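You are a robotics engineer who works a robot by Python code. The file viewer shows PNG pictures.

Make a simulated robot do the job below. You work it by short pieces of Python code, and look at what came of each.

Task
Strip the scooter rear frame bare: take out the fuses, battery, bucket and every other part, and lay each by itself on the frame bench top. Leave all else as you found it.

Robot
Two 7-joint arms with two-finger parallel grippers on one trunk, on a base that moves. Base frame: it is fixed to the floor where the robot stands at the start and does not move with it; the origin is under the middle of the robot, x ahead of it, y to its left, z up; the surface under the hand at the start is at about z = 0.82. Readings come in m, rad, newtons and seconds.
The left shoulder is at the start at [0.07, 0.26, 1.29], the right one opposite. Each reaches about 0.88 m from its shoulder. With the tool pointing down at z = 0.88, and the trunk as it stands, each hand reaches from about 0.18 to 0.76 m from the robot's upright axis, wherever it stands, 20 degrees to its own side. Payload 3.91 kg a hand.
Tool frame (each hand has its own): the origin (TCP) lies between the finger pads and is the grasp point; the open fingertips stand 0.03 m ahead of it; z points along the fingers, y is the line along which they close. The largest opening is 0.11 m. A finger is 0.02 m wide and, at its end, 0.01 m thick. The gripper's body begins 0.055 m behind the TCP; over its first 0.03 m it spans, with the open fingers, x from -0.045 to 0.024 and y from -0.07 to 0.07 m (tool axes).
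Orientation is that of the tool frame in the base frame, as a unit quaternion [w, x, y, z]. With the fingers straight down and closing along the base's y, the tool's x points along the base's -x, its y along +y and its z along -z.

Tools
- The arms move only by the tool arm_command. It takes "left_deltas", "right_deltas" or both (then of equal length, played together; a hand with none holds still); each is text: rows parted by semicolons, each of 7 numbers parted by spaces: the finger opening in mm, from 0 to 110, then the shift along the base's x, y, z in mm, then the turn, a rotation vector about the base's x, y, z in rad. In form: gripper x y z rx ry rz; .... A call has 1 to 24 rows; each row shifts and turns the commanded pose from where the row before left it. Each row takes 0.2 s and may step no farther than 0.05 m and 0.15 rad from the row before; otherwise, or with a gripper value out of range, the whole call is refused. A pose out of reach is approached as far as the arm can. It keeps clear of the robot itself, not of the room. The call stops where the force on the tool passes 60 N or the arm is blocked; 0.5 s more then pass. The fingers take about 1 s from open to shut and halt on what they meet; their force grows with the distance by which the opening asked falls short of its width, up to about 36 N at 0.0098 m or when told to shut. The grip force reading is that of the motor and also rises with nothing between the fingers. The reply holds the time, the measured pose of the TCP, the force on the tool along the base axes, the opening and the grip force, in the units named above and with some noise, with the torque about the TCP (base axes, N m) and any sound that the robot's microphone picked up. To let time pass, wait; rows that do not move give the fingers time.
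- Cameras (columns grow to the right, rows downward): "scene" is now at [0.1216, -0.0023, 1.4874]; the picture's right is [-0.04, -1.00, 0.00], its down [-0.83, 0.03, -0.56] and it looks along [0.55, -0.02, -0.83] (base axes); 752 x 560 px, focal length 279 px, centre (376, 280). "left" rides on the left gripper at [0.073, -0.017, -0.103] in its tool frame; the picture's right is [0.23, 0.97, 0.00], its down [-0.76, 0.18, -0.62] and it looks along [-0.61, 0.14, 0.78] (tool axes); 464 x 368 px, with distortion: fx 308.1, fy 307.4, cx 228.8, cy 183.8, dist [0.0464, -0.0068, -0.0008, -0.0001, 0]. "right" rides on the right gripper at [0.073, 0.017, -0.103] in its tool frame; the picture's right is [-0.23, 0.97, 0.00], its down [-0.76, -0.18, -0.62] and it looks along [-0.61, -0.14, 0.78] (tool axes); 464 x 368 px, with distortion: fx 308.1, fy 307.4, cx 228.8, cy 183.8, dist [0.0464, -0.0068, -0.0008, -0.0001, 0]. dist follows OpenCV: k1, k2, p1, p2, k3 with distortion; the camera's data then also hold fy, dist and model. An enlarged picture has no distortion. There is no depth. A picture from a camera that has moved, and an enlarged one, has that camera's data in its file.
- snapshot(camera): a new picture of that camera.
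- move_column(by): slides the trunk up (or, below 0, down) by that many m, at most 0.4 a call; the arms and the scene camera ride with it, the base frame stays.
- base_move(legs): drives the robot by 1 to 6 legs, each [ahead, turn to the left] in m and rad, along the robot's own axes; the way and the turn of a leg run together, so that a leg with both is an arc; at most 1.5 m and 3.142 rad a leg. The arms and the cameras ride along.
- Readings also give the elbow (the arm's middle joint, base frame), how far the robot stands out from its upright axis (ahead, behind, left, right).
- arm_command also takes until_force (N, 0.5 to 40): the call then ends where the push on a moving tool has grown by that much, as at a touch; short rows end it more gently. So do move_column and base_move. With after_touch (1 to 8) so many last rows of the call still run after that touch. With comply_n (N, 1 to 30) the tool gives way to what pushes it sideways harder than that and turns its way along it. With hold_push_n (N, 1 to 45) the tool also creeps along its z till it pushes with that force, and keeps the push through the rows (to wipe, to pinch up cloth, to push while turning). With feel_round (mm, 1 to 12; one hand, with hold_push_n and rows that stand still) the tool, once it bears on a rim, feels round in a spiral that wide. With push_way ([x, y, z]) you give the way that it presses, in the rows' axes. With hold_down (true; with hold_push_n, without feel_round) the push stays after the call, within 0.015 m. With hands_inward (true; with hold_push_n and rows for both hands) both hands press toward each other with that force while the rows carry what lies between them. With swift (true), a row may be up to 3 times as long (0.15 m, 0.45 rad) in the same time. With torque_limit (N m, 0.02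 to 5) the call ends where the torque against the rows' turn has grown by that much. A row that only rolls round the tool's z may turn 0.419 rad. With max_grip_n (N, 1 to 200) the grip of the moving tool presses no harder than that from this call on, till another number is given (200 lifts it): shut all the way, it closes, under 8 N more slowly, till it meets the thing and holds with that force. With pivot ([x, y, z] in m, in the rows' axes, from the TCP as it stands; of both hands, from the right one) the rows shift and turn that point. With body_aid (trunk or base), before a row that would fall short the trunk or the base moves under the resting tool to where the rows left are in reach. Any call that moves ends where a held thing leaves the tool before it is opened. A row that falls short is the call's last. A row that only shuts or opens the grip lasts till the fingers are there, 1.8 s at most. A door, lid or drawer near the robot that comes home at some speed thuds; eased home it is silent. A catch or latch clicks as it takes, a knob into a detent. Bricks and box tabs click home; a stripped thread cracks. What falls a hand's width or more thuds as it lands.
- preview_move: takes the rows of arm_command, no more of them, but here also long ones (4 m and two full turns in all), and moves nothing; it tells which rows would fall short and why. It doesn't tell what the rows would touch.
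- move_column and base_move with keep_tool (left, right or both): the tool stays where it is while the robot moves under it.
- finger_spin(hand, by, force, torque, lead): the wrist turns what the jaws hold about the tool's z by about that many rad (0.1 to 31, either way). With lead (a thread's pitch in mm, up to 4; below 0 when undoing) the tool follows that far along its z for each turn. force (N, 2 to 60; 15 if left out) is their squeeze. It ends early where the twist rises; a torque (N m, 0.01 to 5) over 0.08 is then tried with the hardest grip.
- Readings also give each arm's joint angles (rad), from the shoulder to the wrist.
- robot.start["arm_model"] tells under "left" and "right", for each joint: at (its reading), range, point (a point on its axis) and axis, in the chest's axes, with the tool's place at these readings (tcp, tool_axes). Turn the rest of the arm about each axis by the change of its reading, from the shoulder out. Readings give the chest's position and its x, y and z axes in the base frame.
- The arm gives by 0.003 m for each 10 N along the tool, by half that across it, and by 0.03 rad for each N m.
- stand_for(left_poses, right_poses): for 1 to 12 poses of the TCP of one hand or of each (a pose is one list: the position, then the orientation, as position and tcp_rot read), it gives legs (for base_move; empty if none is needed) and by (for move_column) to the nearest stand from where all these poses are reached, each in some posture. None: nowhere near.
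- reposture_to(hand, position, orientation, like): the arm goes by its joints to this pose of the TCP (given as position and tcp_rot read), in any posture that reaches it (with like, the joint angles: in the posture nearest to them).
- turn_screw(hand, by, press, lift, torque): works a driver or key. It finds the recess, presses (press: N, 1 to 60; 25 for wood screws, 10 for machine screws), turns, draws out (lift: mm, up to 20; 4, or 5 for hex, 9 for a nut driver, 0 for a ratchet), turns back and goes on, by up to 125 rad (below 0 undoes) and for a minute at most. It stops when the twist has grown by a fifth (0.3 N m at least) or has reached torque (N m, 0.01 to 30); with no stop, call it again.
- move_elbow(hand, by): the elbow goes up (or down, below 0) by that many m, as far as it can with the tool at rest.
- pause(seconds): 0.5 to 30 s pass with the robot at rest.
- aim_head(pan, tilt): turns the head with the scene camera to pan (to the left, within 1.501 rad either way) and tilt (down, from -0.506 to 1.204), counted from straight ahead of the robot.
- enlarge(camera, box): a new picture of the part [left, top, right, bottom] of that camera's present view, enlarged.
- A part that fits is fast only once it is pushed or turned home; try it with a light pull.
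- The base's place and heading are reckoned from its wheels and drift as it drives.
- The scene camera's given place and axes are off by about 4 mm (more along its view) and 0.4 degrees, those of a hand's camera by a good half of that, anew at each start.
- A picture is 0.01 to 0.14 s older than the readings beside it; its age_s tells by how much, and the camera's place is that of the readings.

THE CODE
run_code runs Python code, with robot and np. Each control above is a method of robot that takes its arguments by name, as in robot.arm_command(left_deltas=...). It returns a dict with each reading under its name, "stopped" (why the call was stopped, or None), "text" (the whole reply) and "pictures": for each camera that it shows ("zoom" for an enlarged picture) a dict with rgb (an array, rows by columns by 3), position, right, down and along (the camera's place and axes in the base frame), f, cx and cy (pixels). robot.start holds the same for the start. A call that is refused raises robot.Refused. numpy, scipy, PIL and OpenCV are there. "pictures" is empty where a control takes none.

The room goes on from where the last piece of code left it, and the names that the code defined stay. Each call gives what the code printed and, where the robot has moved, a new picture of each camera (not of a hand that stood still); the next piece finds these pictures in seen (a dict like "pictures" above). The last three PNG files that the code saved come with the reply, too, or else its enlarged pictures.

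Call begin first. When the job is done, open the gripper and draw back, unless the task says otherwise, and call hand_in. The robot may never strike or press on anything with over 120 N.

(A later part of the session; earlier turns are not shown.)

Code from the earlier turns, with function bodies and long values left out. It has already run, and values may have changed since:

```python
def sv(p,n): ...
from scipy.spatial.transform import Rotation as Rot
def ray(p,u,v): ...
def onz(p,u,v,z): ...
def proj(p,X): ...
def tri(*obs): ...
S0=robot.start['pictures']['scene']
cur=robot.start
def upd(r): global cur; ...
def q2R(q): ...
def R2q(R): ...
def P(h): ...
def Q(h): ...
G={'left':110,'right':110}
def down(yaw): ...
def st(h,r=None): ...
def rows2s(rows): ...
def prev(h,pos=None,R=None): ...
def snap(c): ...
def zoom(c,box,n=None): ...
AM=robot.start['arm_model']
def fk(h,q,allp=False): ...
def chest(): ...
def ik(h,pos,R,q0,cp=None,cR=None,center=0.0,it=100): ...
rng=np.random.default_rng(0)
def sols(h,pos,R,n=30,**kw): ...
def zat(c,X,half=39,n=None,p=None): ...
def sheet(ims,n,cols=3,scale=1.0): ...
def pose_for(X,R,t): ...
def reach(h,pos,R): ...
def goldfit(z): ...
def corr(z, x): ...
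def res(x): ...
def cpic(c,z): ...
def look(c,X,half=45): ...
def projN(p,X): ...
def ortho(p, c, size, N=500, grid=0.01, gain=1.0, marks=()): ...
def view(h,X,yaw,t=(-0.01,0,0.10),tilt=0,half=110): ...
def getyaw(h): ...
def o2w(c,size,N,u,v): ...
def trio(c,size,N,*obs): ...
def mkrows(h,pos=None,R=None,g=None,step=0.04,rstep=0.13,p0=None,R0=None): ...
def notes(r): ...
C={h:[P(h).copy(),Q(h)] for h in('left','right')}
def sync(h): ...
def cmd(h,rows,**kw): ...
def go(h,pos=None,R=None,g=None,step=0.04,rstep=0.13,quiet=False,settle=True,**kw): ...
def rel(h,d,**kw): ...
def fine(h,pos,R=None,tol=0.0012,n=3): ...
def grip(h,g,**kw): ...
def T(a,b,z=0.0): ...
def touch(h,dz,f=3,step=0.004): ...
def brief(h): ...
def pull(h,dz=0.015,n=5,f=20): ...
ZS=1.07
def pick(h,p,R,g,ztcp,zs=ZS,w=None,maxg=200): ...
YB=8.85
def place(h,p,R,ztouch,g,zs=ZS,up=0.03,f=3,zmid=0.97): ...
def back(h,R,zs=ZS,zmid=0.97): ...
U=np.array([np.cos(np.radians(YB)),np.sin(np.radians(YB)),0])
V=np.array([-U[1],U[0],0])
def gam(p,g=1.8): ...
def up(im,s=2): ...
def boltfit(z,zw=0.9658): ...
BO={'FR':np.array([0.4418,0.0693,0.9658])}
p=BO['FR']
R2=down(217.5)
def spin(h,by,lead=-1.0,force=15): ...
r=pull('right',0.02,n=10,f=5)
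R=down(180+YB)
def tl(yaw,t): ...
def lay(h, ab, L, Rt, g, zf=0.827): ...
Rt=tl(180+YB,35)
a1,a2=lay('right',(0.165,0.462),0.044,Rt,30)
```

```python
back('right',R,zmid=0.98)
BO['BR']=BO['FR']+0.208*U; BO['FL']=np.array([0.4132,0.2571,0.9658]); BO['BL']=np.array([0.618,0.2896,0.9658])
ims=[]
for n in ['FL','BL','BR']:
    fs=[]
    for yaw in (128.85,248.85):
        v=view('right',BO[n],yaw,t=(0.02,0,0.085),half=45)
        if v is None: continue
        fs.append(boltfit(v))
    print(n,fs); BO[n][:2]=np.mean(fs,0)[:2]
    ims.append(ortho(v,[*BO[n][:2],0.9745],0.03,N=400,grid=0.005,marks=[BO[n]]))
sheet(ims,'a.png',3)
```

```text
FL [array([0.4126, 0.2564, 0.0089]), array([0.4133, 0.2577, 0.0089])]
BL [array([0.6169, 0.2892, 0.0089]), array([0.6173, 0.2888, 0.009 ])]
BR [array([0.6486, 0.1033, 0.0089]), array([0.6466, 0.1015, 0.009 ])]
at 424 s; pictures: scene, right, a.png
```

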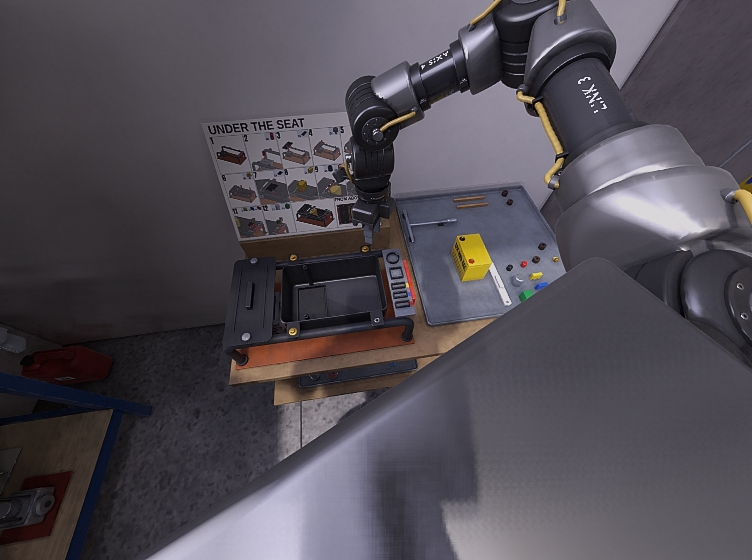

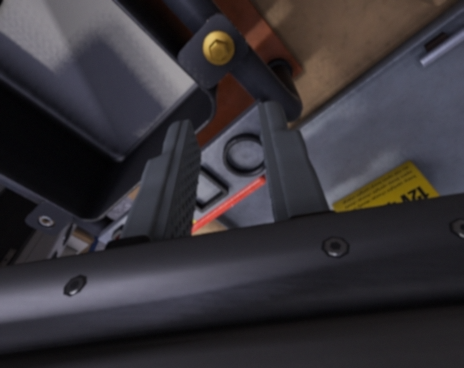

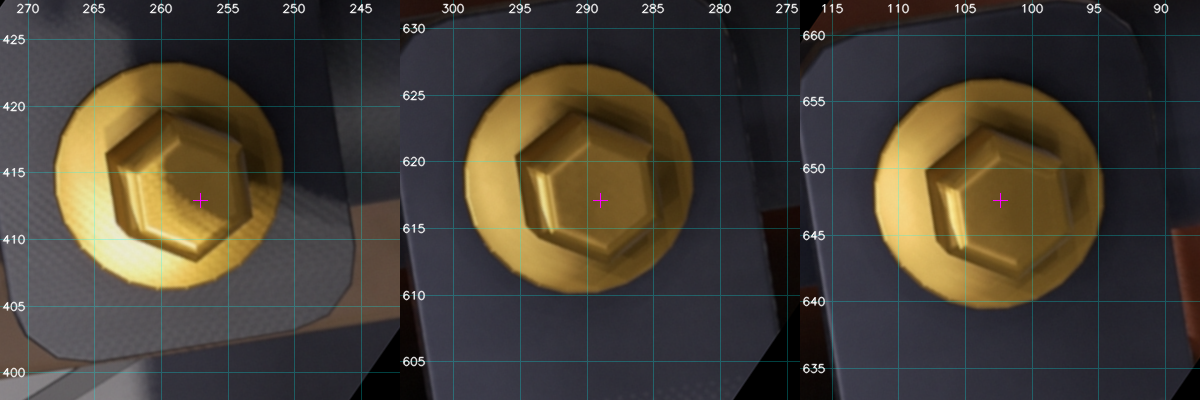

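```python
def unbolt(n):
    p=BO[n]; h='right'
    go(h,[p[0],p[1],1.05],R,g=17,quiet=True)
    go(h,[p[0],p[1],1.008],R,quiet=True); fine(h,[p[0],p[1],1.008],R,tol=0.0008,n=5); brief(h)
    r=touch(h,0.018,f=3,step=0.002); z=P(h)[2]
    assert r['stopped'] and 0.990<z<0.998
    go(h,[p[0],p[1],max(z+0.0008,0.9955)],R,quiet=True)
    r=spin(h,-12.57)
    assert 'come off' in str(r['stopped'])
    G[h]=0
    r=pull(h,0.022,n=10,f=5); assert not r['stopped']
    rel(h,[0,0,0.03],quiet=True); go(h,R=R,quiet=True); brief(h)
    assert cur[h+'_width']>0.008
    return look(h,P(h)+[0,0,-0.03],70)
a0=unbolt('BR')
a1,a2=lay('right',(0.112,0.465),0.044,Rt,26)
sheet([a0,a1,a2],'a.png',3)
back('right',R,zmid=0.98)
```

```text
right [0.6474 0.1022 1.0081] F [0.6, -0.8, 0.1] w 0.0166 gf 0.0 
right p [0.6463 0.1032 0.9939] yaw -171.5 z [-0.004 -0.    -1.   ] F [-1.0, 0.1, 0.1] T [0.0, 0.01, -0.02] w 0.0166 gf 0.5 stop stopped in row 9 (right hand): the force on the tool changed by as much as was asked; the commanded pose now lies on the row's line, as far along as the tool got t 431.4
right p [0.6474 0.1004 1.0033] yaw -10.7 z [ 0.001  0.008 -1.   ] F [0.8, 0.0, -0.7] T [0.03, -0.01, 0.03] w 0.0099 gf 16.8 stop it has come off its thread and is still held t 452.6
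['fingers rolled: -5.934', 'strokes: 3', 'stopped: it has come off its thread and is still held']
right [0.6463 0.1029 1.0251] F [0.4, -0.7, -0.5] w 0.0094 gf 35.3 
right [0.6476 0.1025 1.055 ] F [-0.7, -0.2, -0.9] w 0.0094 gf 35.0 
  OFF by [0.0001 0.0045 0.0015]
right [ 0.6443 -0.5176  0.878 ] F [0.0, -0.1, 0.6] w 0.0094 gf 35.6 
right p [ 0.6473 -0.5173  0.8637] yaw -171.1 z [ 0.568  0.09  -0.818] F [0.8, 0.4, 0.1] T [-0.02, -0.04, 0.02] w 0.0094 gf 35.0 stop stopped in row 8 (right hand): the force on the tool changed by as much as was asked; the commanded pose now lies on the row's line, as far along as the tool got t 471.3
right p [ 0.6475 -0.5174  0.8635] yaw -171.1 z [ 0.569  0.088 -0.818] F [-0.5, 1.1, 0.6] T [-0.03, 0.01, -0.02] w 0.0264 gf 0.0 stop None t 472.3
at 480 s; pictures: scene, right, a.png
```

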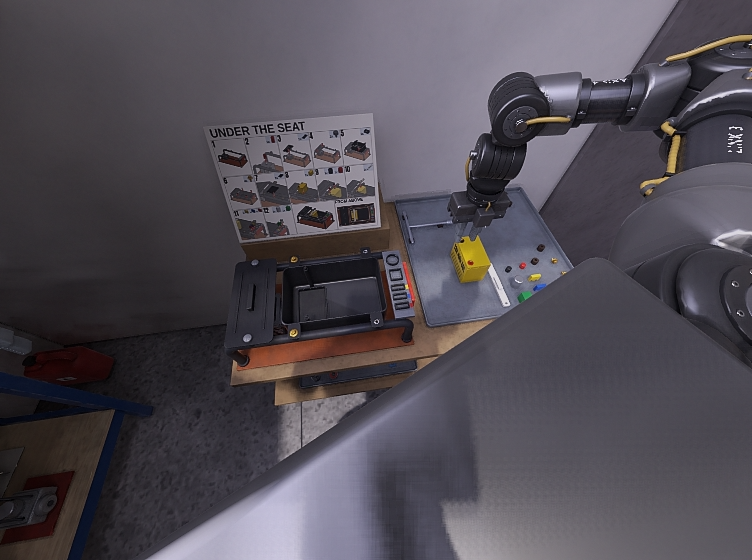

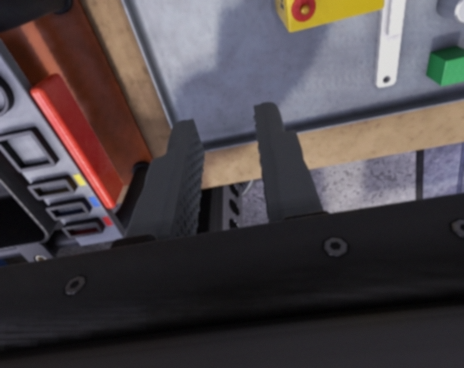

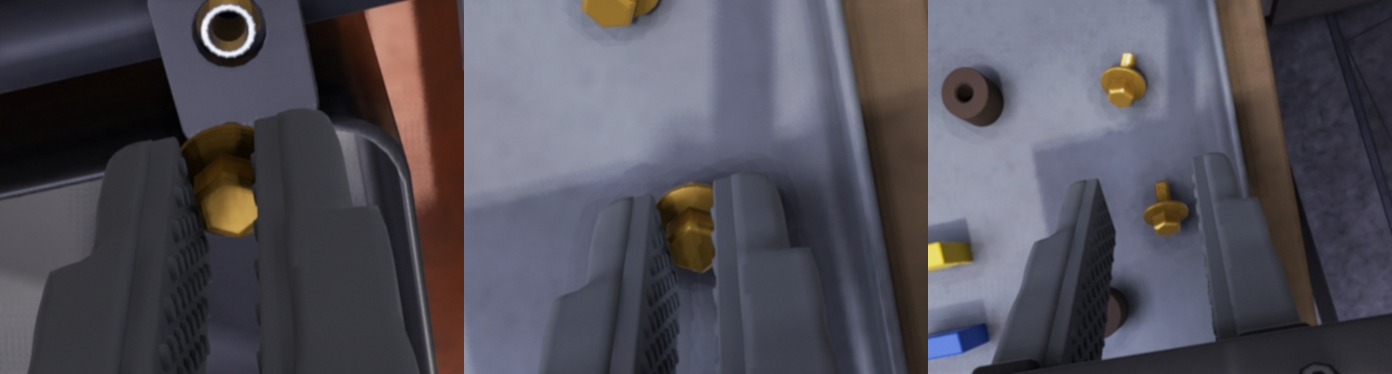

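```python
a0=unbolt('FL')
a1,a2=lay('right',(0.215,0.305),0.044,Rt,26)
sheet([a0,a1,a2],'a.png',3)
back('right',R,zmid=0.99)
```

```text
right [0.4133 0.2566 1.008 ] F [-0.9, -0.3, -0.4] w 0.0175 gf 0.1 
right p [0.4129 0.2537 0.9954] yaw -171.4 z [-0.004 -0.004 -1.   ] F [-0.4, -0.3, 0.8] T [0.03, -0.01, 0.03] w 0.0175 gf 0.1 stop stopped in row 9 (right hand): the force on the tool changed by as much as was asked; the commanded pose now lies on the row's line, as far along as the tool got t 489.0
right p [0.4107 0.2579 0.9995] yaw 29.3 z [ 0.002  0.007 -1.   ] F [0.1, -0.2, 0.7] T [0.02, 0.03, 0.01] w 0.0101 gf 12.8 stop it has come off its thread and is still held t 498.2
['fingers rolled: -3.491', 'strokes: 2', 'stopped: it has come off its thread and is still held']
right [0.4123 0.2562 1.0233] F [0.3, -0.1, 0.4] w 0.0098 gf 33.7 
right [0.4136 0.2569 1.0529] F [0.5, -0.1, -0.7] w 0.0098 gf 33.8 
  OFF by [-0.0047  0.0008 -0.0014]
right [ 0.7239 -0.3415  0.8788] F [-1.1, -0.8, -0.5] w 0.0097 gf 34.1 
right p [ 0.7263 -0.3437  0.8624] yaw -171.4 z [ 0.565  0.089 -0.82 ] F [-0.3, -1.2, -0.2] T [0.03, 0.02, 0.0] w 0.0097 gf 33.6 stop stopped in row 10 (right hand): the force on the tool changed by as much as was asked; the commanded pose now lies on the row's line, as far along as the tool got t 517.6
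right p [ 0.7262 -0.3432  0.8622] yaw -171.4 z [ 0.565  0.089 -0.82 ] F [0.1, 0.6, -0.4] T [0.02, 0.02, 0.0] w 0.0257 gf 0.0 stop None t 519.0
at 525 s; pictures: scene, right, a.png
```

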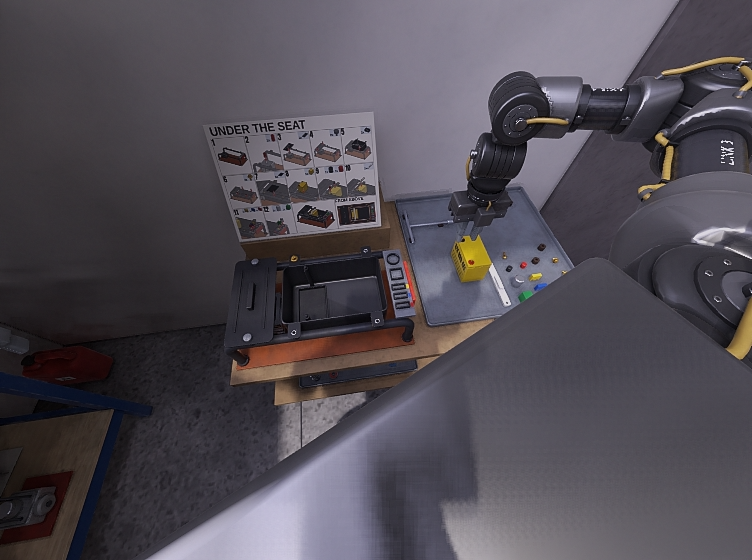

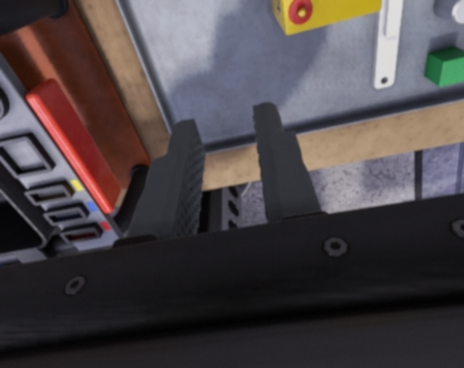

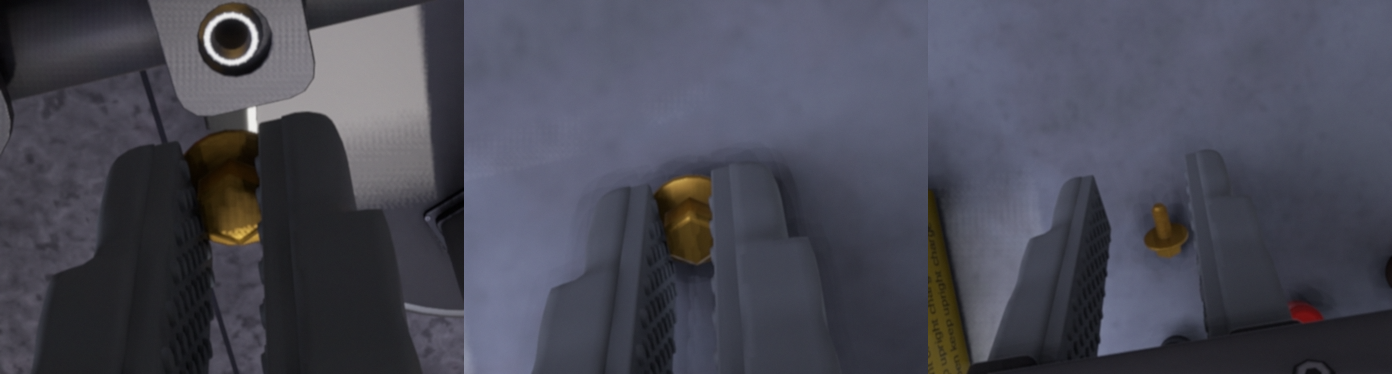

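```python
a0=unbolt('BL')
a1,a2=lay('right',(0.217,0.362),0.044,Rt,26)
sheet([a0,a1,a2],'a.png',3)
back('right',R,zmid=0.99)
```

```text
OFF by [0.0005 0.0032 0.003 ]
right [0.6174 0.2889 1.0083] F [-1.2, -0.2, -0.7] w 0.0168 gf 0.1 
right p [0.6155 0.2898 0.9943] yaw -171.3 z [-0.002 -0.    -1.   ] F [0.7, -0.1, -0.3] T [-0.01, 0.0, -0.02] w 0.0168 gf 0.0 stop stopped in row 9 (right hand): the force on the tool changed by as much as was asked; the commanded pose now lies on the row's line, as far along as the tool got t 533.2
right p [0.6179 0.2895 1.001 ] yaw -0.8 z [ 0.004 -0.    -1.   ] F [0.0, 0.3, 0.0] T [0.01, 0.0, 0.02] w 0.0103 gf 15.9 stop it has come off its thread and is still held t 542.8
['fingers rolled: -2.967', 'strokes: 2', 'stopped: it has come off its thread and is still held']
right [0.6172 0.2888 1.0233] F [0.1, -0.3, -0.1] w 0.0097 gf 35.0 
right [0.6167 0.2893 1.0529] F [0.3, 0.1, -0.2] w 0.0097 gf 34.6 
right [ 0.735  -0.3964  0.8777] F [0.4, -0.1, 0.4] w 0.0097 gf 34.5 
right p [ 0.7357 -0.3999  0.8631] yaw -171.2 z [ 0.569  0.09  -0.817] F [0.4, 0.2, 1.0] T [0.02, 0.02, 0.0] w 0.0097 gf 35.1 stop stopped in row 9 (right hand): the force on the tool changed by as much as was asked; the commanded pose now lies on the row's line, as far along as the tool got t 563.2
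right p [ 0.7359 -0.3999  0.8628] yaw -171.2 z [ 0.569  0.09  -0.817] F [0.7, -0.3, -0.2] T [0.0, -0.01, -0.02] w 0.026 gf 0.1 stop None t 564.7
at 572 s; pictures: scene, right, a.png
```

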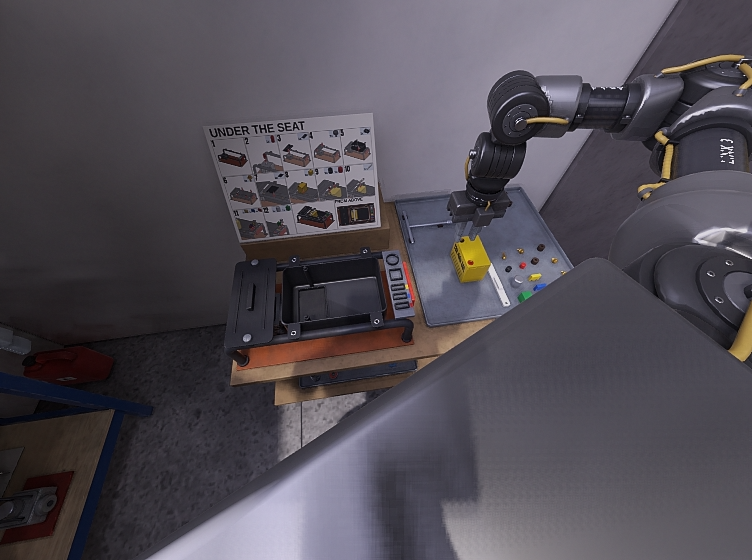

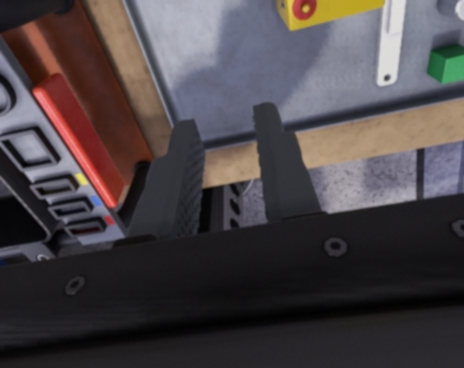

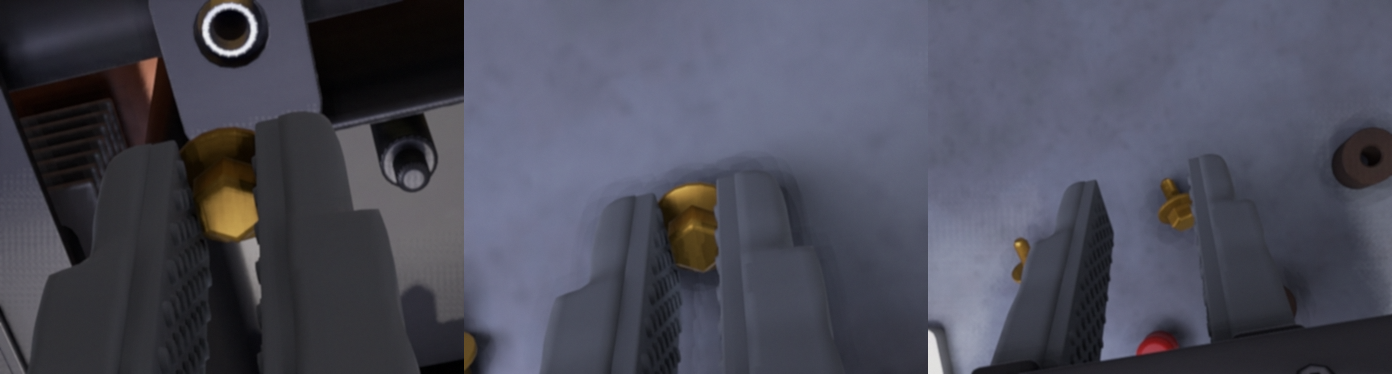

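```python
BKC=(BO['FR']+BO['BR']+BO['FL']+BO['BL'])/4; print(BKC)
RW=BKC-0.12*V; RW[2]=0.962
v1=view('right',RW,98.85,t=(-0.01,0,0.14),half=200)
v2=view('right',RW,278.85,t=(-0.01,0,0.14),half=200)
v3=view('right',RW,188.85,t=(-0.02,0,0.10),half=200)
sheet([ortho(v,RW,0.24,N=700,grid=0.02,gain=1.8) for v in (v1,v2)],'a.png',2)
LW=BKC+0.16*V; LW[2]=0.962
w1=view('right',LW,98.85,t=(-0.03,0,0.16),half=230)
w2=view('right',LW-0.02*V,278.85,t=(-0.03,0,0.16),half=230)
sheet([ortho(v,LW,0.28,N=700,grid=0.02,gain=1.8) for v in (w1,w2) if v],'b.png',2)
```

```text
[0.5299 0.1794 0.9658]
at 597 s; pictures: scene, right, a.png, b.png
```

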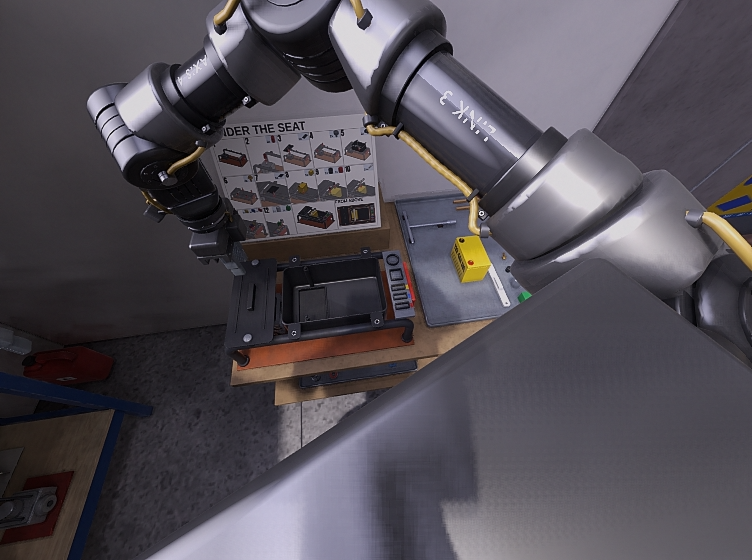

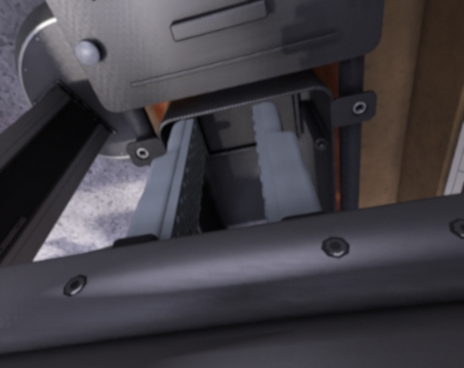

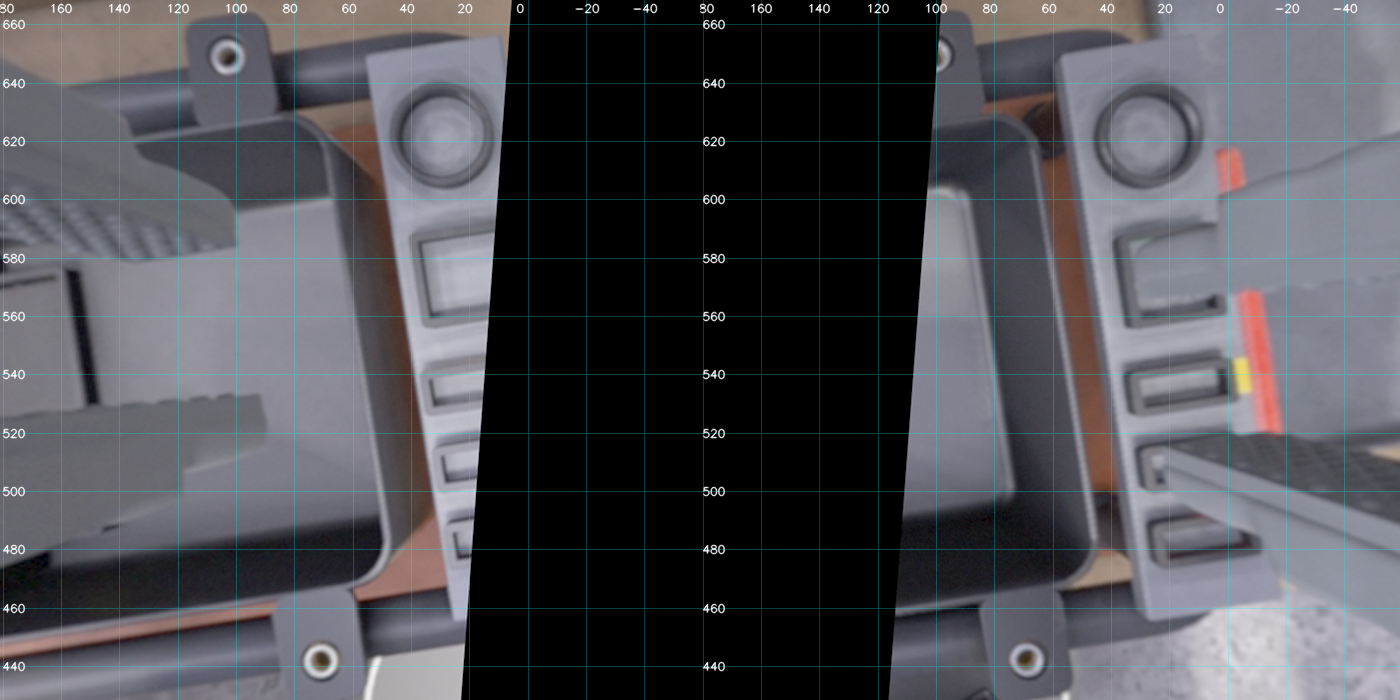

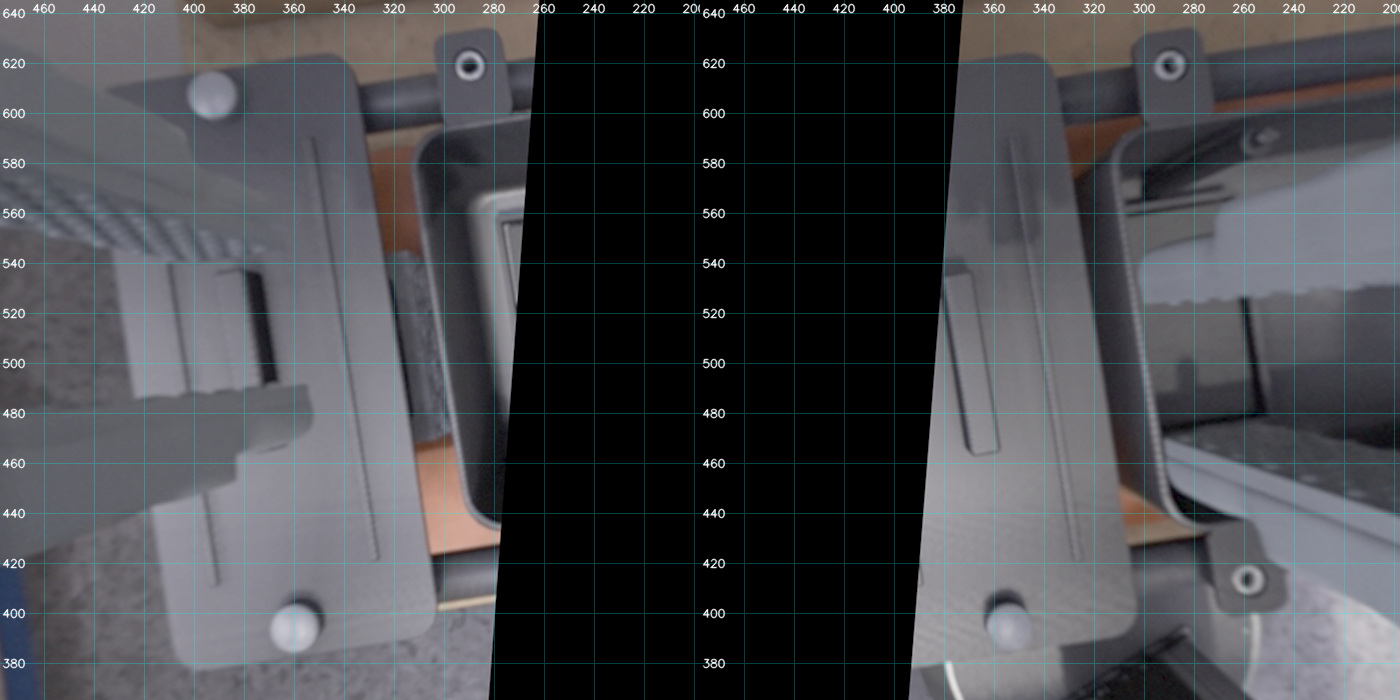

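```python
Z=np.array([0,0,1.]); ZF=0.827
def pourR(th,yaw=0):
    Ry=Rot.from_euler('z',yaw,degrees=True)
    return Ry*Rot.from_rotvec(-V*np.radians(th))*down(270+YB)
RIM=np.array([0,-0.249,0.005])   # outer left rim edge in tool axes
def pourP(th,a,b,h0,yaw=0): return T(a,b,ZF+h0)-pourR(th,yaw).apply(RIM)
GP=BKC-0.1237*V; GP[2]=0.966
def simpath(wps,q0,dz=0,verbose=True):
    q=np.array(q0); cp=chest()[0]+[0,0,dz]; pp,RR=wps[0]
    for p1,R1 in wps:
        rv=(R1*RR.inv()).as_rotvec(); mm=9; ee=0
        for t in np.linspace(0.2,1,5):
            q,e,m,el=ik('right',pp+(p1-pp)*t,Rot.from_rotvec(rv*t)*RR,q,cp=cp,center=0.15,it=40); mm=min(mm,m.min()); ee=max(ee,e)
        pts=(chest()[1]@fk('right',q,True)[2].T).T+cp
        if verbose: print(p1.round(3),q.round(2),'marg %.2f err %.4f'%(mm,ee),'elb z %.2f wr z %.3f'%(el[2],pts[4][2]))
        pp,RR=p1,R1
    return q
wps=[(GP,R),(GP+[0,0,0.135],R),(T(0.15,0.15,1.10),down(234)),(T(0.22,0.28,1.13),pourR(20)),(T(0.32,0.35,1.15),pourR(60))]+[(pourP(th,0.36,0.35,h),pourR(th)) for th,h in [(80,0.04),(90,0.02),(105,0.015),(115,0.015),(125,0.02),(130,0.035)]]
q=simpath(wps,[1.7,0.3,-2.1,2.0,-1.1,-0.2,0.3])
for uv in [(486,182),(481,174)]: print(onz(S0,*uv,0.835))
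```

```text
[0.549 0.057 0.966] [ 1.49  0.62 -1.97  2.02 -1.19 -0.26  0.2 ] marg 0.28 err 0.0000 elb z 1.32 wr z 1.231
[0.549 0.057 1.101] [ 1.88  0.63 -2.02  2.22 -1.21  0.04  0.38] marg 0.26 err 0.0000 elb z 1.45 wr z 1.369
[ 0.662 -0.196  1.1  ] [ 1.93  1.35 -2.    1.98 -1.47  0.04 -1.33] marg 0.00 err 0.0018 elb z 1.39 wr z 1.368
[ 0.751 -0.314  1.13 ] [ 1.39  1.62 -1.33  1.75 -1.33 -0.16 -2.63] marg 0.00 err 0.0185 elb z 1.37 wr z 1.383
[ 0.861 -0.368  1.15 ] [-0.14  1.9  -0.78  1.63  0.27 -0.25 -2.64] marg 0.26 err 0.0000 elb z 1.46 wr z 1.291
[ 0.938 -0.356  1.113] [-1.15  1.97 -0.13  1.19  0.86 -0.52 -2.43] marg 0.00 err 0.1126 elb z 1.39 wr z 1.216
[ 0.895 -0.362  1.096] [-1.15  1.91 -0.11  1.23  1.32 -0.72 -2.67] marg 0.00 err 0.2910 elb z 1.39 wr z 1.201
[ 0.832 -0.372  1.081] [-1.15  1.87  0.05  1.26  1.47 -0.85 -3.  ] marg 0.00 err 0.3677 elb z 1.38 wr z 1.203
[ 0.792 -0.379  1.066] [-1.15  2.23 -0.26  1.47 -0.36 -2.01 -0.64] marg 0.00 err 0.5699 elb z 1.43 wr z 1.221
[ 0.755 -0.384  1.048] [-1.15  2.19 -0.19  1.45 -0.22 -2.01 -0.67] marg 0.00 err 0.4501 elb z 1.42 wr z 1.219
[ 0.738 -0.387  1.05 ] [-1.15  2.18 -0.16  1.45 -0.17 -2.01 -0.68] marg 0.00 err 0.4626 elb z 1.42 wr z 1.218
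[ 0.9741 -0.4359  0.835 ]
[ 1.0216 -0.4291  0.835 ]
at 597 s; pictures: none, as the robot has not moved
```

```python
def manifold(pos,Rr,n=40,**kw):
    rg=np.array(AM['right']['range']); out=[]
    for i in range(n):
        q,e,m,el=ik('right',pos,Rr,rng.uniform(rg[:,0],rg[:,1]),center=0.0,it=60,**kw)
        if e<5e-4 and not any(np.abs(q-o[0]).max()<0.35 for o in out): out.append((q,m.min(),el))
    return sorted(out,key=lambda o:o[2][2])
for nm,pos,Rr in [('grasp',GP,R),('lift',GP+[0,0,0.135],R),('20',T(0.22,0.28,1.13),pourR(20)),('60',T(0.32,0.35,1.15),pourR(60)),('90',pourP(90,0.36,0.35,0.02),pourR(90)),('125',pourP(125,0.36,0.35,0.02),pourR(125))]:
    print(nm,pos)
    for q,m,el in manifold(pos,Rr): print('   ',q.round(2),'%.2f'%m,el.round(2))
```

```text
grasp [0.5489 0.0572 0.966 ]
    [ 1.32  0.65 -1.71  2.01 -1.39 -0.3   0.17] 0.08 [ 0.63 -0.16  1.28]
    [ 1.8   0.38 -2.57  2.05 -0.66 -0.17  0.31] 0.00 [ 0.62 -0.06  1.42]
lift [0.5489 0.0572 1.101 ]
    [ 1.68  0.67 -1.71  2.22 -1.47  0.03  0.37] 0.00 [ 0.64 -0.16  1.39]
    [ 2.18  0.39 -2.57  2.23 -0.68  0.07  0.41] 0.00 [ 0.59 -0.09  1.55]
20 [ 0.751 -0.314  1.13 ]
    [-1.15  1.52  1.26  1.74 -1.37 -0.18 -2.64] 0.00 [ 0.47 -0.46  1.36]
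    [ 1.75  1.62 -1.67  1.74 -1.35 -0.17 -2.64] 0.11 [ 0.47 -0.46  1.36]
    [ 1.3   1.62 -1.24  1.75 -1.32 -0.15 -2.63] 0.14 [ 0.47 -0.46  1.37]
    [ 0.73  1.64 -0.74  1.76 -1.26 -0.13 -2.61] 0.21 [ 0.47 -0.46  1.38]
    [ 1.73  0.35  1.64  1.72  1.47 -0.22 -1.68] 0.00 [ 0.63 -0.1   1.41]
    [ 2.17  0.46  2.05  1.81  0.82  0.02 -1.87] 0.51 [ 0.6  -0.16  1.53]
    [-0.77  2.57 -0.91  1.83  0.49  0.09 -1.99] 0.00 [ 0.57 -0.22  1.57]
    [-0.48  2.34 -0.67  1.84 -0.02  0.12 -2.18] 0.22 [ 0.52 -0.31  1.57]
60 [ 0.8606 -0.3678  1.15  ]
    [ 1.    0.32  1.4   1.62  0.33 -1.59  0.05] 0.41 [ 0.59 -0.11  1.18]
    [ 1.02  0.33  1.6   1.61 -0.48 -1.6   0.65] 0.41 [ 0.59 -0.12  1.18]
    [ 0.99  0.35  1.31  1.59  0.72 -1.6  -0.25] 0.41 [ 0.59 -0.12  1.18]
    [ 1.01  0.4   1.24  1.53  1.08 -1.59 -0.55] 0.38 [ 0.6  -0.14  1.19]
    [-0.56  1.19  0.76  1.6  -0.63 -0.34  2.97] 0.03 [ 0.41 -0.47  1.25]
    [ 0.34  1.79 -0.99  1.63  0.06 -0.23 -2.79] 0.21 [ 0.45 -0.47  1.42]
    [ 1.9   0.67  2.02  1.51  1.21 -0.72 -1.88] 0.26 [ 0.62 -0.22  1.44]
    [-0.05  1.87 -0.81  1.63  0.22 -0.24 -2.68] 0.33 [ 0.47 -0.44  1.45]
    [-1.08  2.39 -1.    1.54  1.07 -0.59 -2.01] 0.07 [ 0.6  -0.26  1.47]
    [ 2.84  1.18  2.4   1.62  0.38 -0.27 -2.56] 0.12 [ 0.5  -0.42  1.48]
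90 [ 0.8952 -0.3624  1.096 ]
    [ 0.18  0.53  1.02  1.28 -0.7  -0.13  1.82] 0.77 [ 0.43 -0.29  1.06]
    [ 0.52  0.42  1.51  1.19 -1.08 -0.47  1.4 ] 0.39 [ 0.5  -0.21  1.07]
    [-0.12  0.76  0.57  1.34 -0.19  0.03  2.27] 0.73 [ 0.4  -0.38  1.1 ]
    [ 1.13  0.5   2.38  1.14 -1.21 -1.32  0.54] 0.19 [ 0.6  -0.17  1.21]
    [ 1.4   0.54  2.4   1.33 -0.34 -1.53 -0.42] 0.16 [ 0.63 -0.16  1.29]
    [ 1.25  1.35 -2.49  1.19  1.07 -0.46 -2.82] 0.07 [ 0.53 -0.41  1.31]
    [ 1.49  0.86  2.52  1.12  1.26 -1.24 -2.08] 0.05 [ 0.61 -0.28  1.32]
125 [ 0.755  -0.3843  1.0481]
    [-0.08  0.37  1.02  1.15 -0.52  0.87  1.76] 0.78 [ 0.33 -0.29  1.02]
    [ 0.18  0.42  1.58  0.81 -1.39  0.53  1.12] 0.07 [ 0.4  -0.27  1.04]
    [-0.23  0.54  0.41  1.14  0.58  0.87  2.5 ] 0.50 [ 0.33 -0.34  1.05]
    [-0.16  0.72 -0.12  0.89  1.26  0.63  3.  ] 0.00 [ 0.37 -0.36  1.07]
at 597 s; pictures: none, as the robot has not moved
```

```python
def follow(wps,q0,cp,cR,n=5,verbose=True):
    q=np.array(q0); pp,RR=wps[0]; worst=9
    for p1,R1 in wps:
        rv=(R1*RR.inv()).as_rotvec(); mm=9; ee=0
        for t in np.linspace(1/n,1,n):
            q,e,m,el=ik('right',pp+(p1-pp)*t,Rot.from_rotvec(rv*t)*RR,q,cp=cp,cR=cR,center=0.15,it=40); mm=min(mm,m.min()); ee=max(ee,e)
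        if verbose: print('  ',p1.round(3),q.round(2),'marg %.2f err %.4f'%(mm,ee),'elb',el.round(2))
        worst=min(worst,mm if ee<1e-3 else -ee); pp,RR=p1,R1
    return worst
FL_=Rot.from_euler('z',180,degrees=True)
def path(flip):
    f=FL_ if flip else Rot.identity()
    w=[(GP,R),(GP+[0,0,0.115],R),(T(0.17,0.10,1.08),Rot.from_euler('z',-45,degrees=True)*pourR(10)),(T(0.25,0.25,1.08),Rot.from_euler('z',-15,degrees=True)*pourR(25)),(T(0.32,0.35,1.14),pourR(60))]+[(pourP(th,0.35,0.35,h),pourR(th)) for th,h in [(80,0.04),(90,0.02),(110,0.015),(125,0.02)]]
    return [(p_,R_*f) for p_,R_ in w]
for flip in (0,1):
  for hz in (1.36,1.43):
    print(flip,hz)
    follow(path(flip)[::-1],[-0.08,0.37,1.02,1.15,-0.52,0.87,1.76-np.pi*flip],np.r_[chest()[0][:2],hz],chest()[1])
```

```text
0 1.36
   [ 0.745 -0.386  1.048] [-0.05  0.35  1.14  1.15 -0.72  0.83  1.65] marg 0.75 err 0.0000 elb [ 0.34 -0.28  1.01]
   [ 0.801 -0.377  1.074] [ 0.02  0.37  1.16  1.32 -0.72  0.36  1.74] marg 0.75 err 0.0000 elb [ 0.36 -0.27  1.02]
   [ 0.885 -0.364  1.096] [ 0.19  0.5   1.09  1.32 -0.76 -0.17  1.79] marg 0.70 err 0.0000 elb [ 0.43 -0.28  1.05]
   [ 0.928 -0.357  1.113] [ 0.38  0.56  1.08  1.23 -0.82 -0.46  1.74] marg 0.64 err 0.0000 elb [ 0.48 -0.27  1.08]
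   [ 0.861 -0.368  1.14 ] [ 0.2   0.76  1.01  1.49 -1.22 -0.76  2.42] marg 0.24 err 0.0000 elb [ 0.46 -0.35  1.11]
   [ 0.776 -0.28   1.08 ] [ 0.37  1.15  0.08  1.71 -1.47 -0.78  3.  ] marg 0.00 err 0.3148 elb [ 0.51 -0.39  1.23]
   [ 0.674 -0.144  1.08 ] [ 1.69  1.08 -1.84  2.12 -1.47 -0.3   3.  ] marg 0.00 err 0.7573 elb [ 0.6  -0.31  1.38]
   [0.549 0.057 1.081] [ 1.83  0.62 -2.02  2.21 -1.21 -0.    0.37] marg 0.00 err 0.8795 elb [ 0.63 -0.15  1.43]
   [0.549 0.057 0.966] [ 1.49  0.62 -1.98  2.03 -1.19 -0.25  0.21] marg 0.26 err 0.0000 elb [ 0.64 -0.14  1.32]
0 1.43
   [ 0.745 -0.386  1.048] [-0.04  0.47  0.93  0.75 -0.67  1.16  1.54] marg 0.71 err 0.0000 elb [ 0.36 -0.31  1.1 ]
   [ 0.801 -0.377  1.074] [ 0.01  0.41  1.08  1.03 -0.72  0.59  1.6 ] marg 0.74 err 0.0000 elb [ 0.37 -0.29  1.09]
   [ 0.885 -0.364  1.096] [ 0.17  0.49  1.05  1.11 -0.71  0.02  1.66] marg 0.76 err 0.0000 elb [ 0.42 -0.28  1.12]
   [ 0.928 -0.357  1.113] [ 0.33  0.55  1.05  1.05 -0.74 -0.28  1.62] marg 0.72 err 0.0000 elb [ 0.47 -0.27  1.14]
   [ 0.861 -0.368  1.14 ] [ 0.28  0.57  1.15  1.4  -1.12 -0.82  2.03] marg 0.35 err 0.0000 elb [ 0.46 -0.29  1.14]
   [ 0.776 -0.28   1.08 ] [ 0.43  0.23  1.01  1.74 -0.43 -1.77  1.58] marg 0.09 err 0.0000 elb [ 0.46 -0.15  1.11]
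   [ 0.674 -0.144  1.08 ] [ 0.2   0.32  0.29  2.02  0.19 -2.01  2.26] marg 0.00 err 0.0965 elb [ 0.41 -0.2   1.09]
   [0.549 0.057 1.081] [ 0.79  0.59 -1.26  2.16  1.12 -2.01  3.  ] marg 0.00 err 0.3646 elb [ 0.56 -0.17  1.2 ]
   [0.549 0.057 0.966] [ 0.4   0.45 -0.96  1.84  1.33 -2.01  3.  ] marg 0.00 err 0.3137 elb [ 0.46 -0.18  1.11]
1 1.36
   [ 0.745 -0.386  1.048] [-0.13  0.36  0.97  1.21 -0.41  0.88 -1.29] marg 0.76 err 0.0000 elb [ 0.32 -0.29  1.02]
   [ 0.801 -0.377  1.074] [-0.13  0.43  0.92  1.37 -0.38  0.44 -1.19] marg 0.77 err 0.0000 elb [ 0.33 -0.31  1.03]
   [ 0.885 -0.364  1.096] [-0.02  0.63  0.8   1.37 -0.45 -0.03 -1.07] marg 0.87 err 0.0000 elb [ 0.4  -0.34  1.07]
   [ 0.928 -0.357  1.113] [ 0.09  0.76  0.69  1.29 -0.52 -0.23 -0.97] marg 0.94 err 0.0000 elb [ 0.44 -0.35  1.1 ]
   [ 0.861 -0.368  1.14 ] [-0.19  0.99  0.79  1.56 -0.9  -0.48 -0.42] marg 0.57 err 0.0000 elb [ 0.42 -0.43  1.17]
   [ 0.776 -0.28   1.08 ] [-0.53  1.87  0.04  1.81 -0.8  -0.23  1.02] marg 0.39 err 0.0000 elb [ 0.52 -0.41  1.44]
   [ 0.674 -0.144  1.08 ] [-0.85  2.26  0.31  2.08 -0.9  -0.05  2.13] marg 0.30 err 0.0000 elb [ 0.58 -0.28  1.5 ]
   [0.549 0.057 1.081] [-1.15  2.57  0.94  2.21 -1.06  0.01  3.  ] marg 0.00 err 0.1760 elb [ 0.62 -0.14  1.48]
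   [0.549 0.057 0.966] [-1.15  2.57  0.76  2.11 -0.89 -0.21  3.  ] marg 0.00 err 0.2622 elb [ 0.62 -0.14  1.47]
1 1.43
   [ 0.745 -0.386  1.048] [-0.08  0.44  0.82  0.85 -0.32  1.15 -1.32] marg 0.79 err 0.0000 elb [ 0.35 -0.3   1.1 ]
   [ 0.801 -0.377  1.074] [-0.11  0.46  0.8   1.11 -0.29  0.67 -1.22] marg 0.84 err 0.0000 elb [ 0.34 -0.31  1.1 ]
   [ 0.885 -0.364  1.096] [-0.02  0.62  0.69  1.17 -0.34  0.16 -1.12] marg 0.89 err 0.0000 elb [ 0.4  -0.33  1.13]
   [ 0.928 -0.357  1.113] [ 0.09  0.73  0.59  1.12 -0.41 -0.06 -1.04] marg 1.04 err 0.0000 elb [ 0.44 -0.35  1.16]
   [ 0.861 -0.368  1.14 ] [-0.14  0.85  0.75  1.47 -0.78 -0.46 -0.65] marg 0.68 err 0.0000 elb [ 0.41 -0.4   1.2 ]
   [ 0.776 -0.28   1.08 ] [ 0.3   1.38 -0.44  1.67 -1.12 -0.5   0.71] marg 0.35 err 0.0000 elb [ 0.5  -0.43  1.36]
   [ 0.674 -0.144  1.08 ] [ 1.57  1.15 -1.91  1.96 -1.32 -0.29  1.99] marg 0.14 err 0.0000 elb [ 0.59 -0.33  1.42]
   [0.549 0.057 1.081] [ 1.42  0.67 -1.69  2.1  -1.45 -0.2   3.  ] marg 0.00 err 0.1198 elb [ 0.63 -0.16  1.38]
   [0.549 0.057 0.966] [ 1.02  0.64 -1.47  1.82 -1.45 -0.48  3.  ] marg 0.00 err 0.1085 elb [ 0.6  -0.17  1.26]
at 597 s; pictures: none, as the robot has not moved
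```

```python
go('right',[0.55,0.15,1.10],down(188.85),quiet=True)
r=upd(robot.move_column(by=0.068)); sync('right'); print(cur['chest position'],cur['trunk travel left (down, up)'])
def pourR(th,yaw=0):
    return Rot.from_euler('z',yaw,degrees=True)*Rot.from_rotvec(-V*np.radians(th))*down(90+YB)
RIM=np.array([0,0.249,0.005])
go('right',T(0.12,0.20,1.08),down(188.85))
go('right',T(0.20,0.22,1.08),pourR(0)); print(cur['right_joint angles'])
def prevpath(h,wps):
    p0,R0=C[h]; rows=[]
    for p1,R1 in wps:
        rows.append([G[h],*((p1-p0)*1000),*(R1*R0.inv()).as_rotvec()]); p0,R0=p1,R1
    return robot.preview_move(**{h+'_deltas':rows2s(rows)})['text']
PW=[(T(0.27,0.29,1.09),pourR(25)),(T(0.34,0.35,1.14),pourR(60))]+[(pourP(th,0.355,0.35,h),pourR(th)) for th,h in [(80,0.04),(90,0.02),(110,0.015),(125,0.02)]]
for w in PW: print(w[0])
print(prevpath('right',PW))
```

```text
[0.0602, 0.0362, 1.4296] [-0.94, 0.0]
right p [ 0.6388 -0.2502  1.0841] yaw -171.1 z [-0.     0.002 -1.   ] F [0.1, 0.4, 0.2] T [-0.02, -0.01, 0.02] w 0.026 gf 0.1 stop None t 604.8
  OFF by [-0.0011  0.0002  0.0041]
right p [ 0.7219 -0.2565  1.08  ] yaw 98.6 z [-0.002  0.004 -1.   ] F [0.7, 0.2, -0.4] T [0.0, 0.02, 0.0] w 0.026 gf 0.1 stop None t 607.8
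[1.703, 1.328, -2.08, 1.585, -1.19, 0.03, 0.661]
[ 0.802  -0.3162  1.09  ]
[ 0.8804 -0.3647  1.14  ]
[ 0.933  -0.3565  1.1131]
[ 0.8902 -0.3632  1.096 ]
[ 0.8064 -0.3763  1.0743]
[ 0.75   -0.385   1.0481]
every row is in reach
at 608 s; pictures: scene, right, left
```

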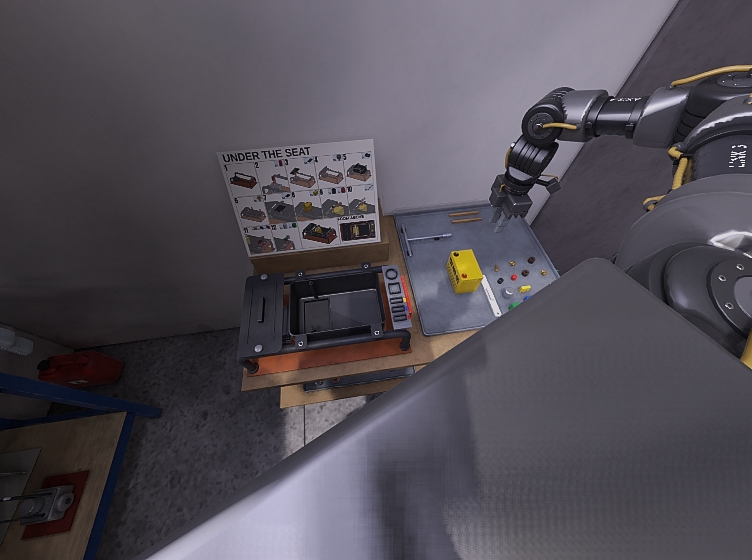

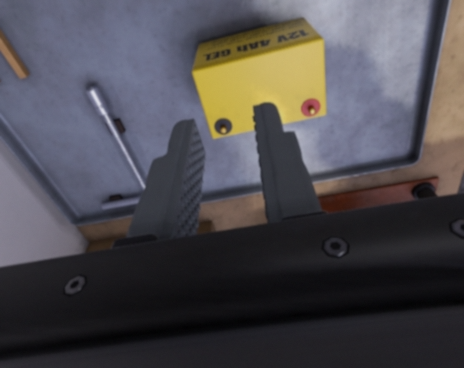

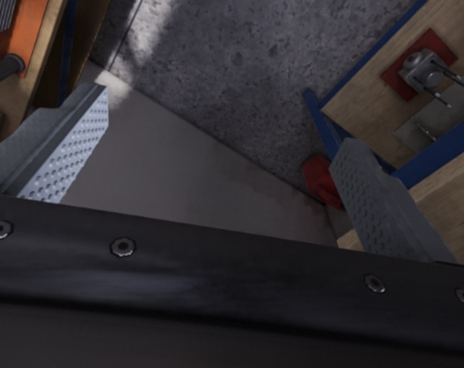

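```python
def wristz():
    pts=(chest()[1]@fk('right',cur['right_joint angles'],True)[2].T).T+chest()[0]; return pts[3:6].round(3).tolist()
ims=[]
for p1,R1 in PW:
    r=go('right',p1+[0,0,0.03],R1,step=0.02,rstep=0.08,quiet=True); print(P('right'),cur['right_joint angles'],wristz(),cur['time_s'])
    if r['stopped'] or notes(r): break
zoom('scene',[420,170,640,350],'a.png')
```

```text
[ 0.8026 -0.3134  1.1186] [1.717, 1.531, -1.997, 1.562, -0.89, -0.173, 0.408] [[0.496, -0.442, 1.427], [0.699, -0.344, 1.363], [0.725, -0.328, 1.291]] 609.7
[ 0.8776 -0.3661  1.1713] [1.618, 1.658, -2.093, 1.513, -0.07, -0.22, 0.157] [[0.453, -0.471, 1.412], [0.655, -0.418, 1.306], [0.716, -0.391, 1.266]] 612.0
[ 0.9337 -0.3563  1.1425] [1.262, 1.353, -2.306, 1.136, 0.707, -0.3, 0.394] [[0.529, -0.407, 1.376], [0.681, -0.419, 1.198], [0.748, -0.387, 1.176]] 613.9
[ 0.8896 -0.3636  1.1261] [0.89, 1.304, -2.143, 1.087, 1.084, -0.431, 0.325] [[0.52, -0.405, 1.336], [0.637, -0.435, 1.135], [0.702, -0.394, 1.125]] 615.1
[ 0.8067 -0.3761  1.1032] [0.098, 1.049, -1.197, 0.829, 1.473, -0.18, 0.098] [[0.45, -0.396, 1.219], [0.559, -0.429, 1.014], [0.629, -0.405, 1.039]] 616.8
[ 0.7496 -0.3856  1.0775] [0.086, 0.59, -0.031, 0.433, 1.386, 0.946, 0.12] [[0.418, -0.293, 1.118], [0.555, -0.352, 0.937], [0.597, -0.409, 0.97]] 618.5
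at 619 s; pictures: scene, right, a.png
```

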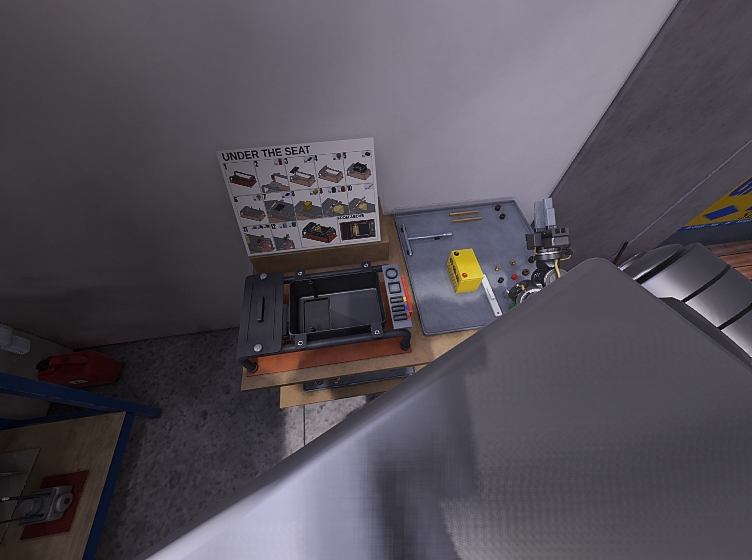

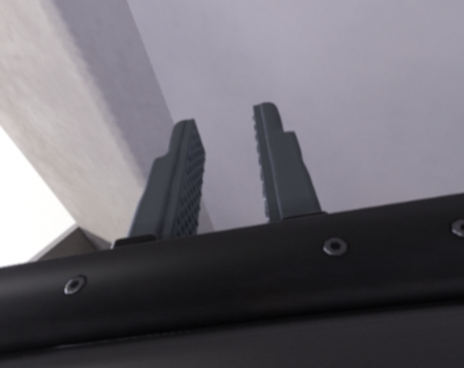

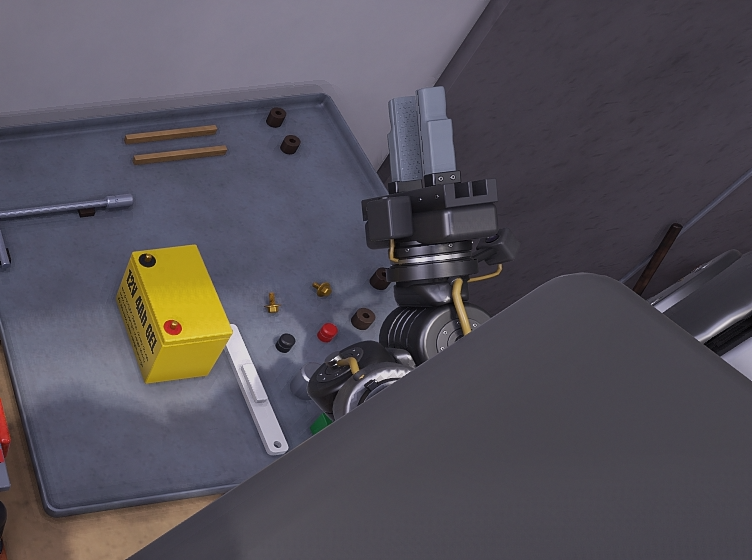

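```python
for p1,R1 in [PW[4],PW[3]]:
    r=go('right',p1+[0,0,0.04],R1,step=0.02,rstep=0.08,quiet=True); print(P('right'),cur['right_joint angles'],wristz())
r=upd(robot.move_column(by=-0.08,keep_tool='right')); print(notes(r),P('right'),cur['right_joint angles'],wristz())
r=upd(robot.move_elbow(hand='right',by=-0.15)); print(notes(r),P('right'),cur['right_joint angles'],wristz()); sync('right')
for th in (100,110,118):
    r=go('right',pourP(th,0.355,0.35,0.05),pourR(th),step=0.02,rstep=0.08,quiet=True); print(th,P('right'),cur['right_joint angles'],wristz())
```

```text
[ 0.8071 -0.3766  1.113 ] [-0.188, 0.963, -0.463, 1.047, 1.176, 0.192, -0.169] [[0.405, -0.411, 1.202], [0.556, -0.399, 1.024], [0.63, -0.402, 1.048]]
[ 0.8908 -0.3636  1.1368] [-0.127, 1.225, -0.49, 1.22, 0.707, -0.073, -0.126] [[0.451, -0.439, 1.286], [0.628, -0.41, 1.136], [0.703, -0.393, 1.137]]
[] [ 0.8911 -0.3631  1.1371] [-0.314, 1.485, -0.463, 1.41, 0.775, -0.264, 0.031] [[0.467, -0.46, 1.299], [0.632, -0.426, 1.137], [0.703, -0.394, 1.137]]
[] [ 0.8913 -0.3639  1.1365] [-0.332, 0.986, 0.431, 1.477, 0.063, -0.068, -0.552] [[0.396, -0.439, 1.152], [0.627, -0.409, 1.132], [0.703, -0.392, 1.135]]
100 [ 0.8474 -0.369   1.1211] [-0.391, 0.843, 0.459, 1.511, 0.23, 0.105, -0.653] [[0.356, -0.428, 1.114], [0.586, -0.404, 1.079], [0.663, -0.398, 1.087]]
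110 [ 0.8036 -0.3758  1.1099] [-0.408, 0.716, 0.475, 1.506, 0.354, 0.316, -0.709] [[0.323, -0.41, 1.084], [0.551, -0.396, 1.034], [0.628, -0.403, 1.045]]
118 [ 0.7752 -0.3808  1.0952] [-0.377, 0.625, 0.476, 1.442, 0.433, 0.522, -0.721] [[0.309, -0.388, 1.061], [0.534, -0.388, 0.997], [0.609, -0.406, 1.006]]
at 628 s; pictures: scene, right, left
```

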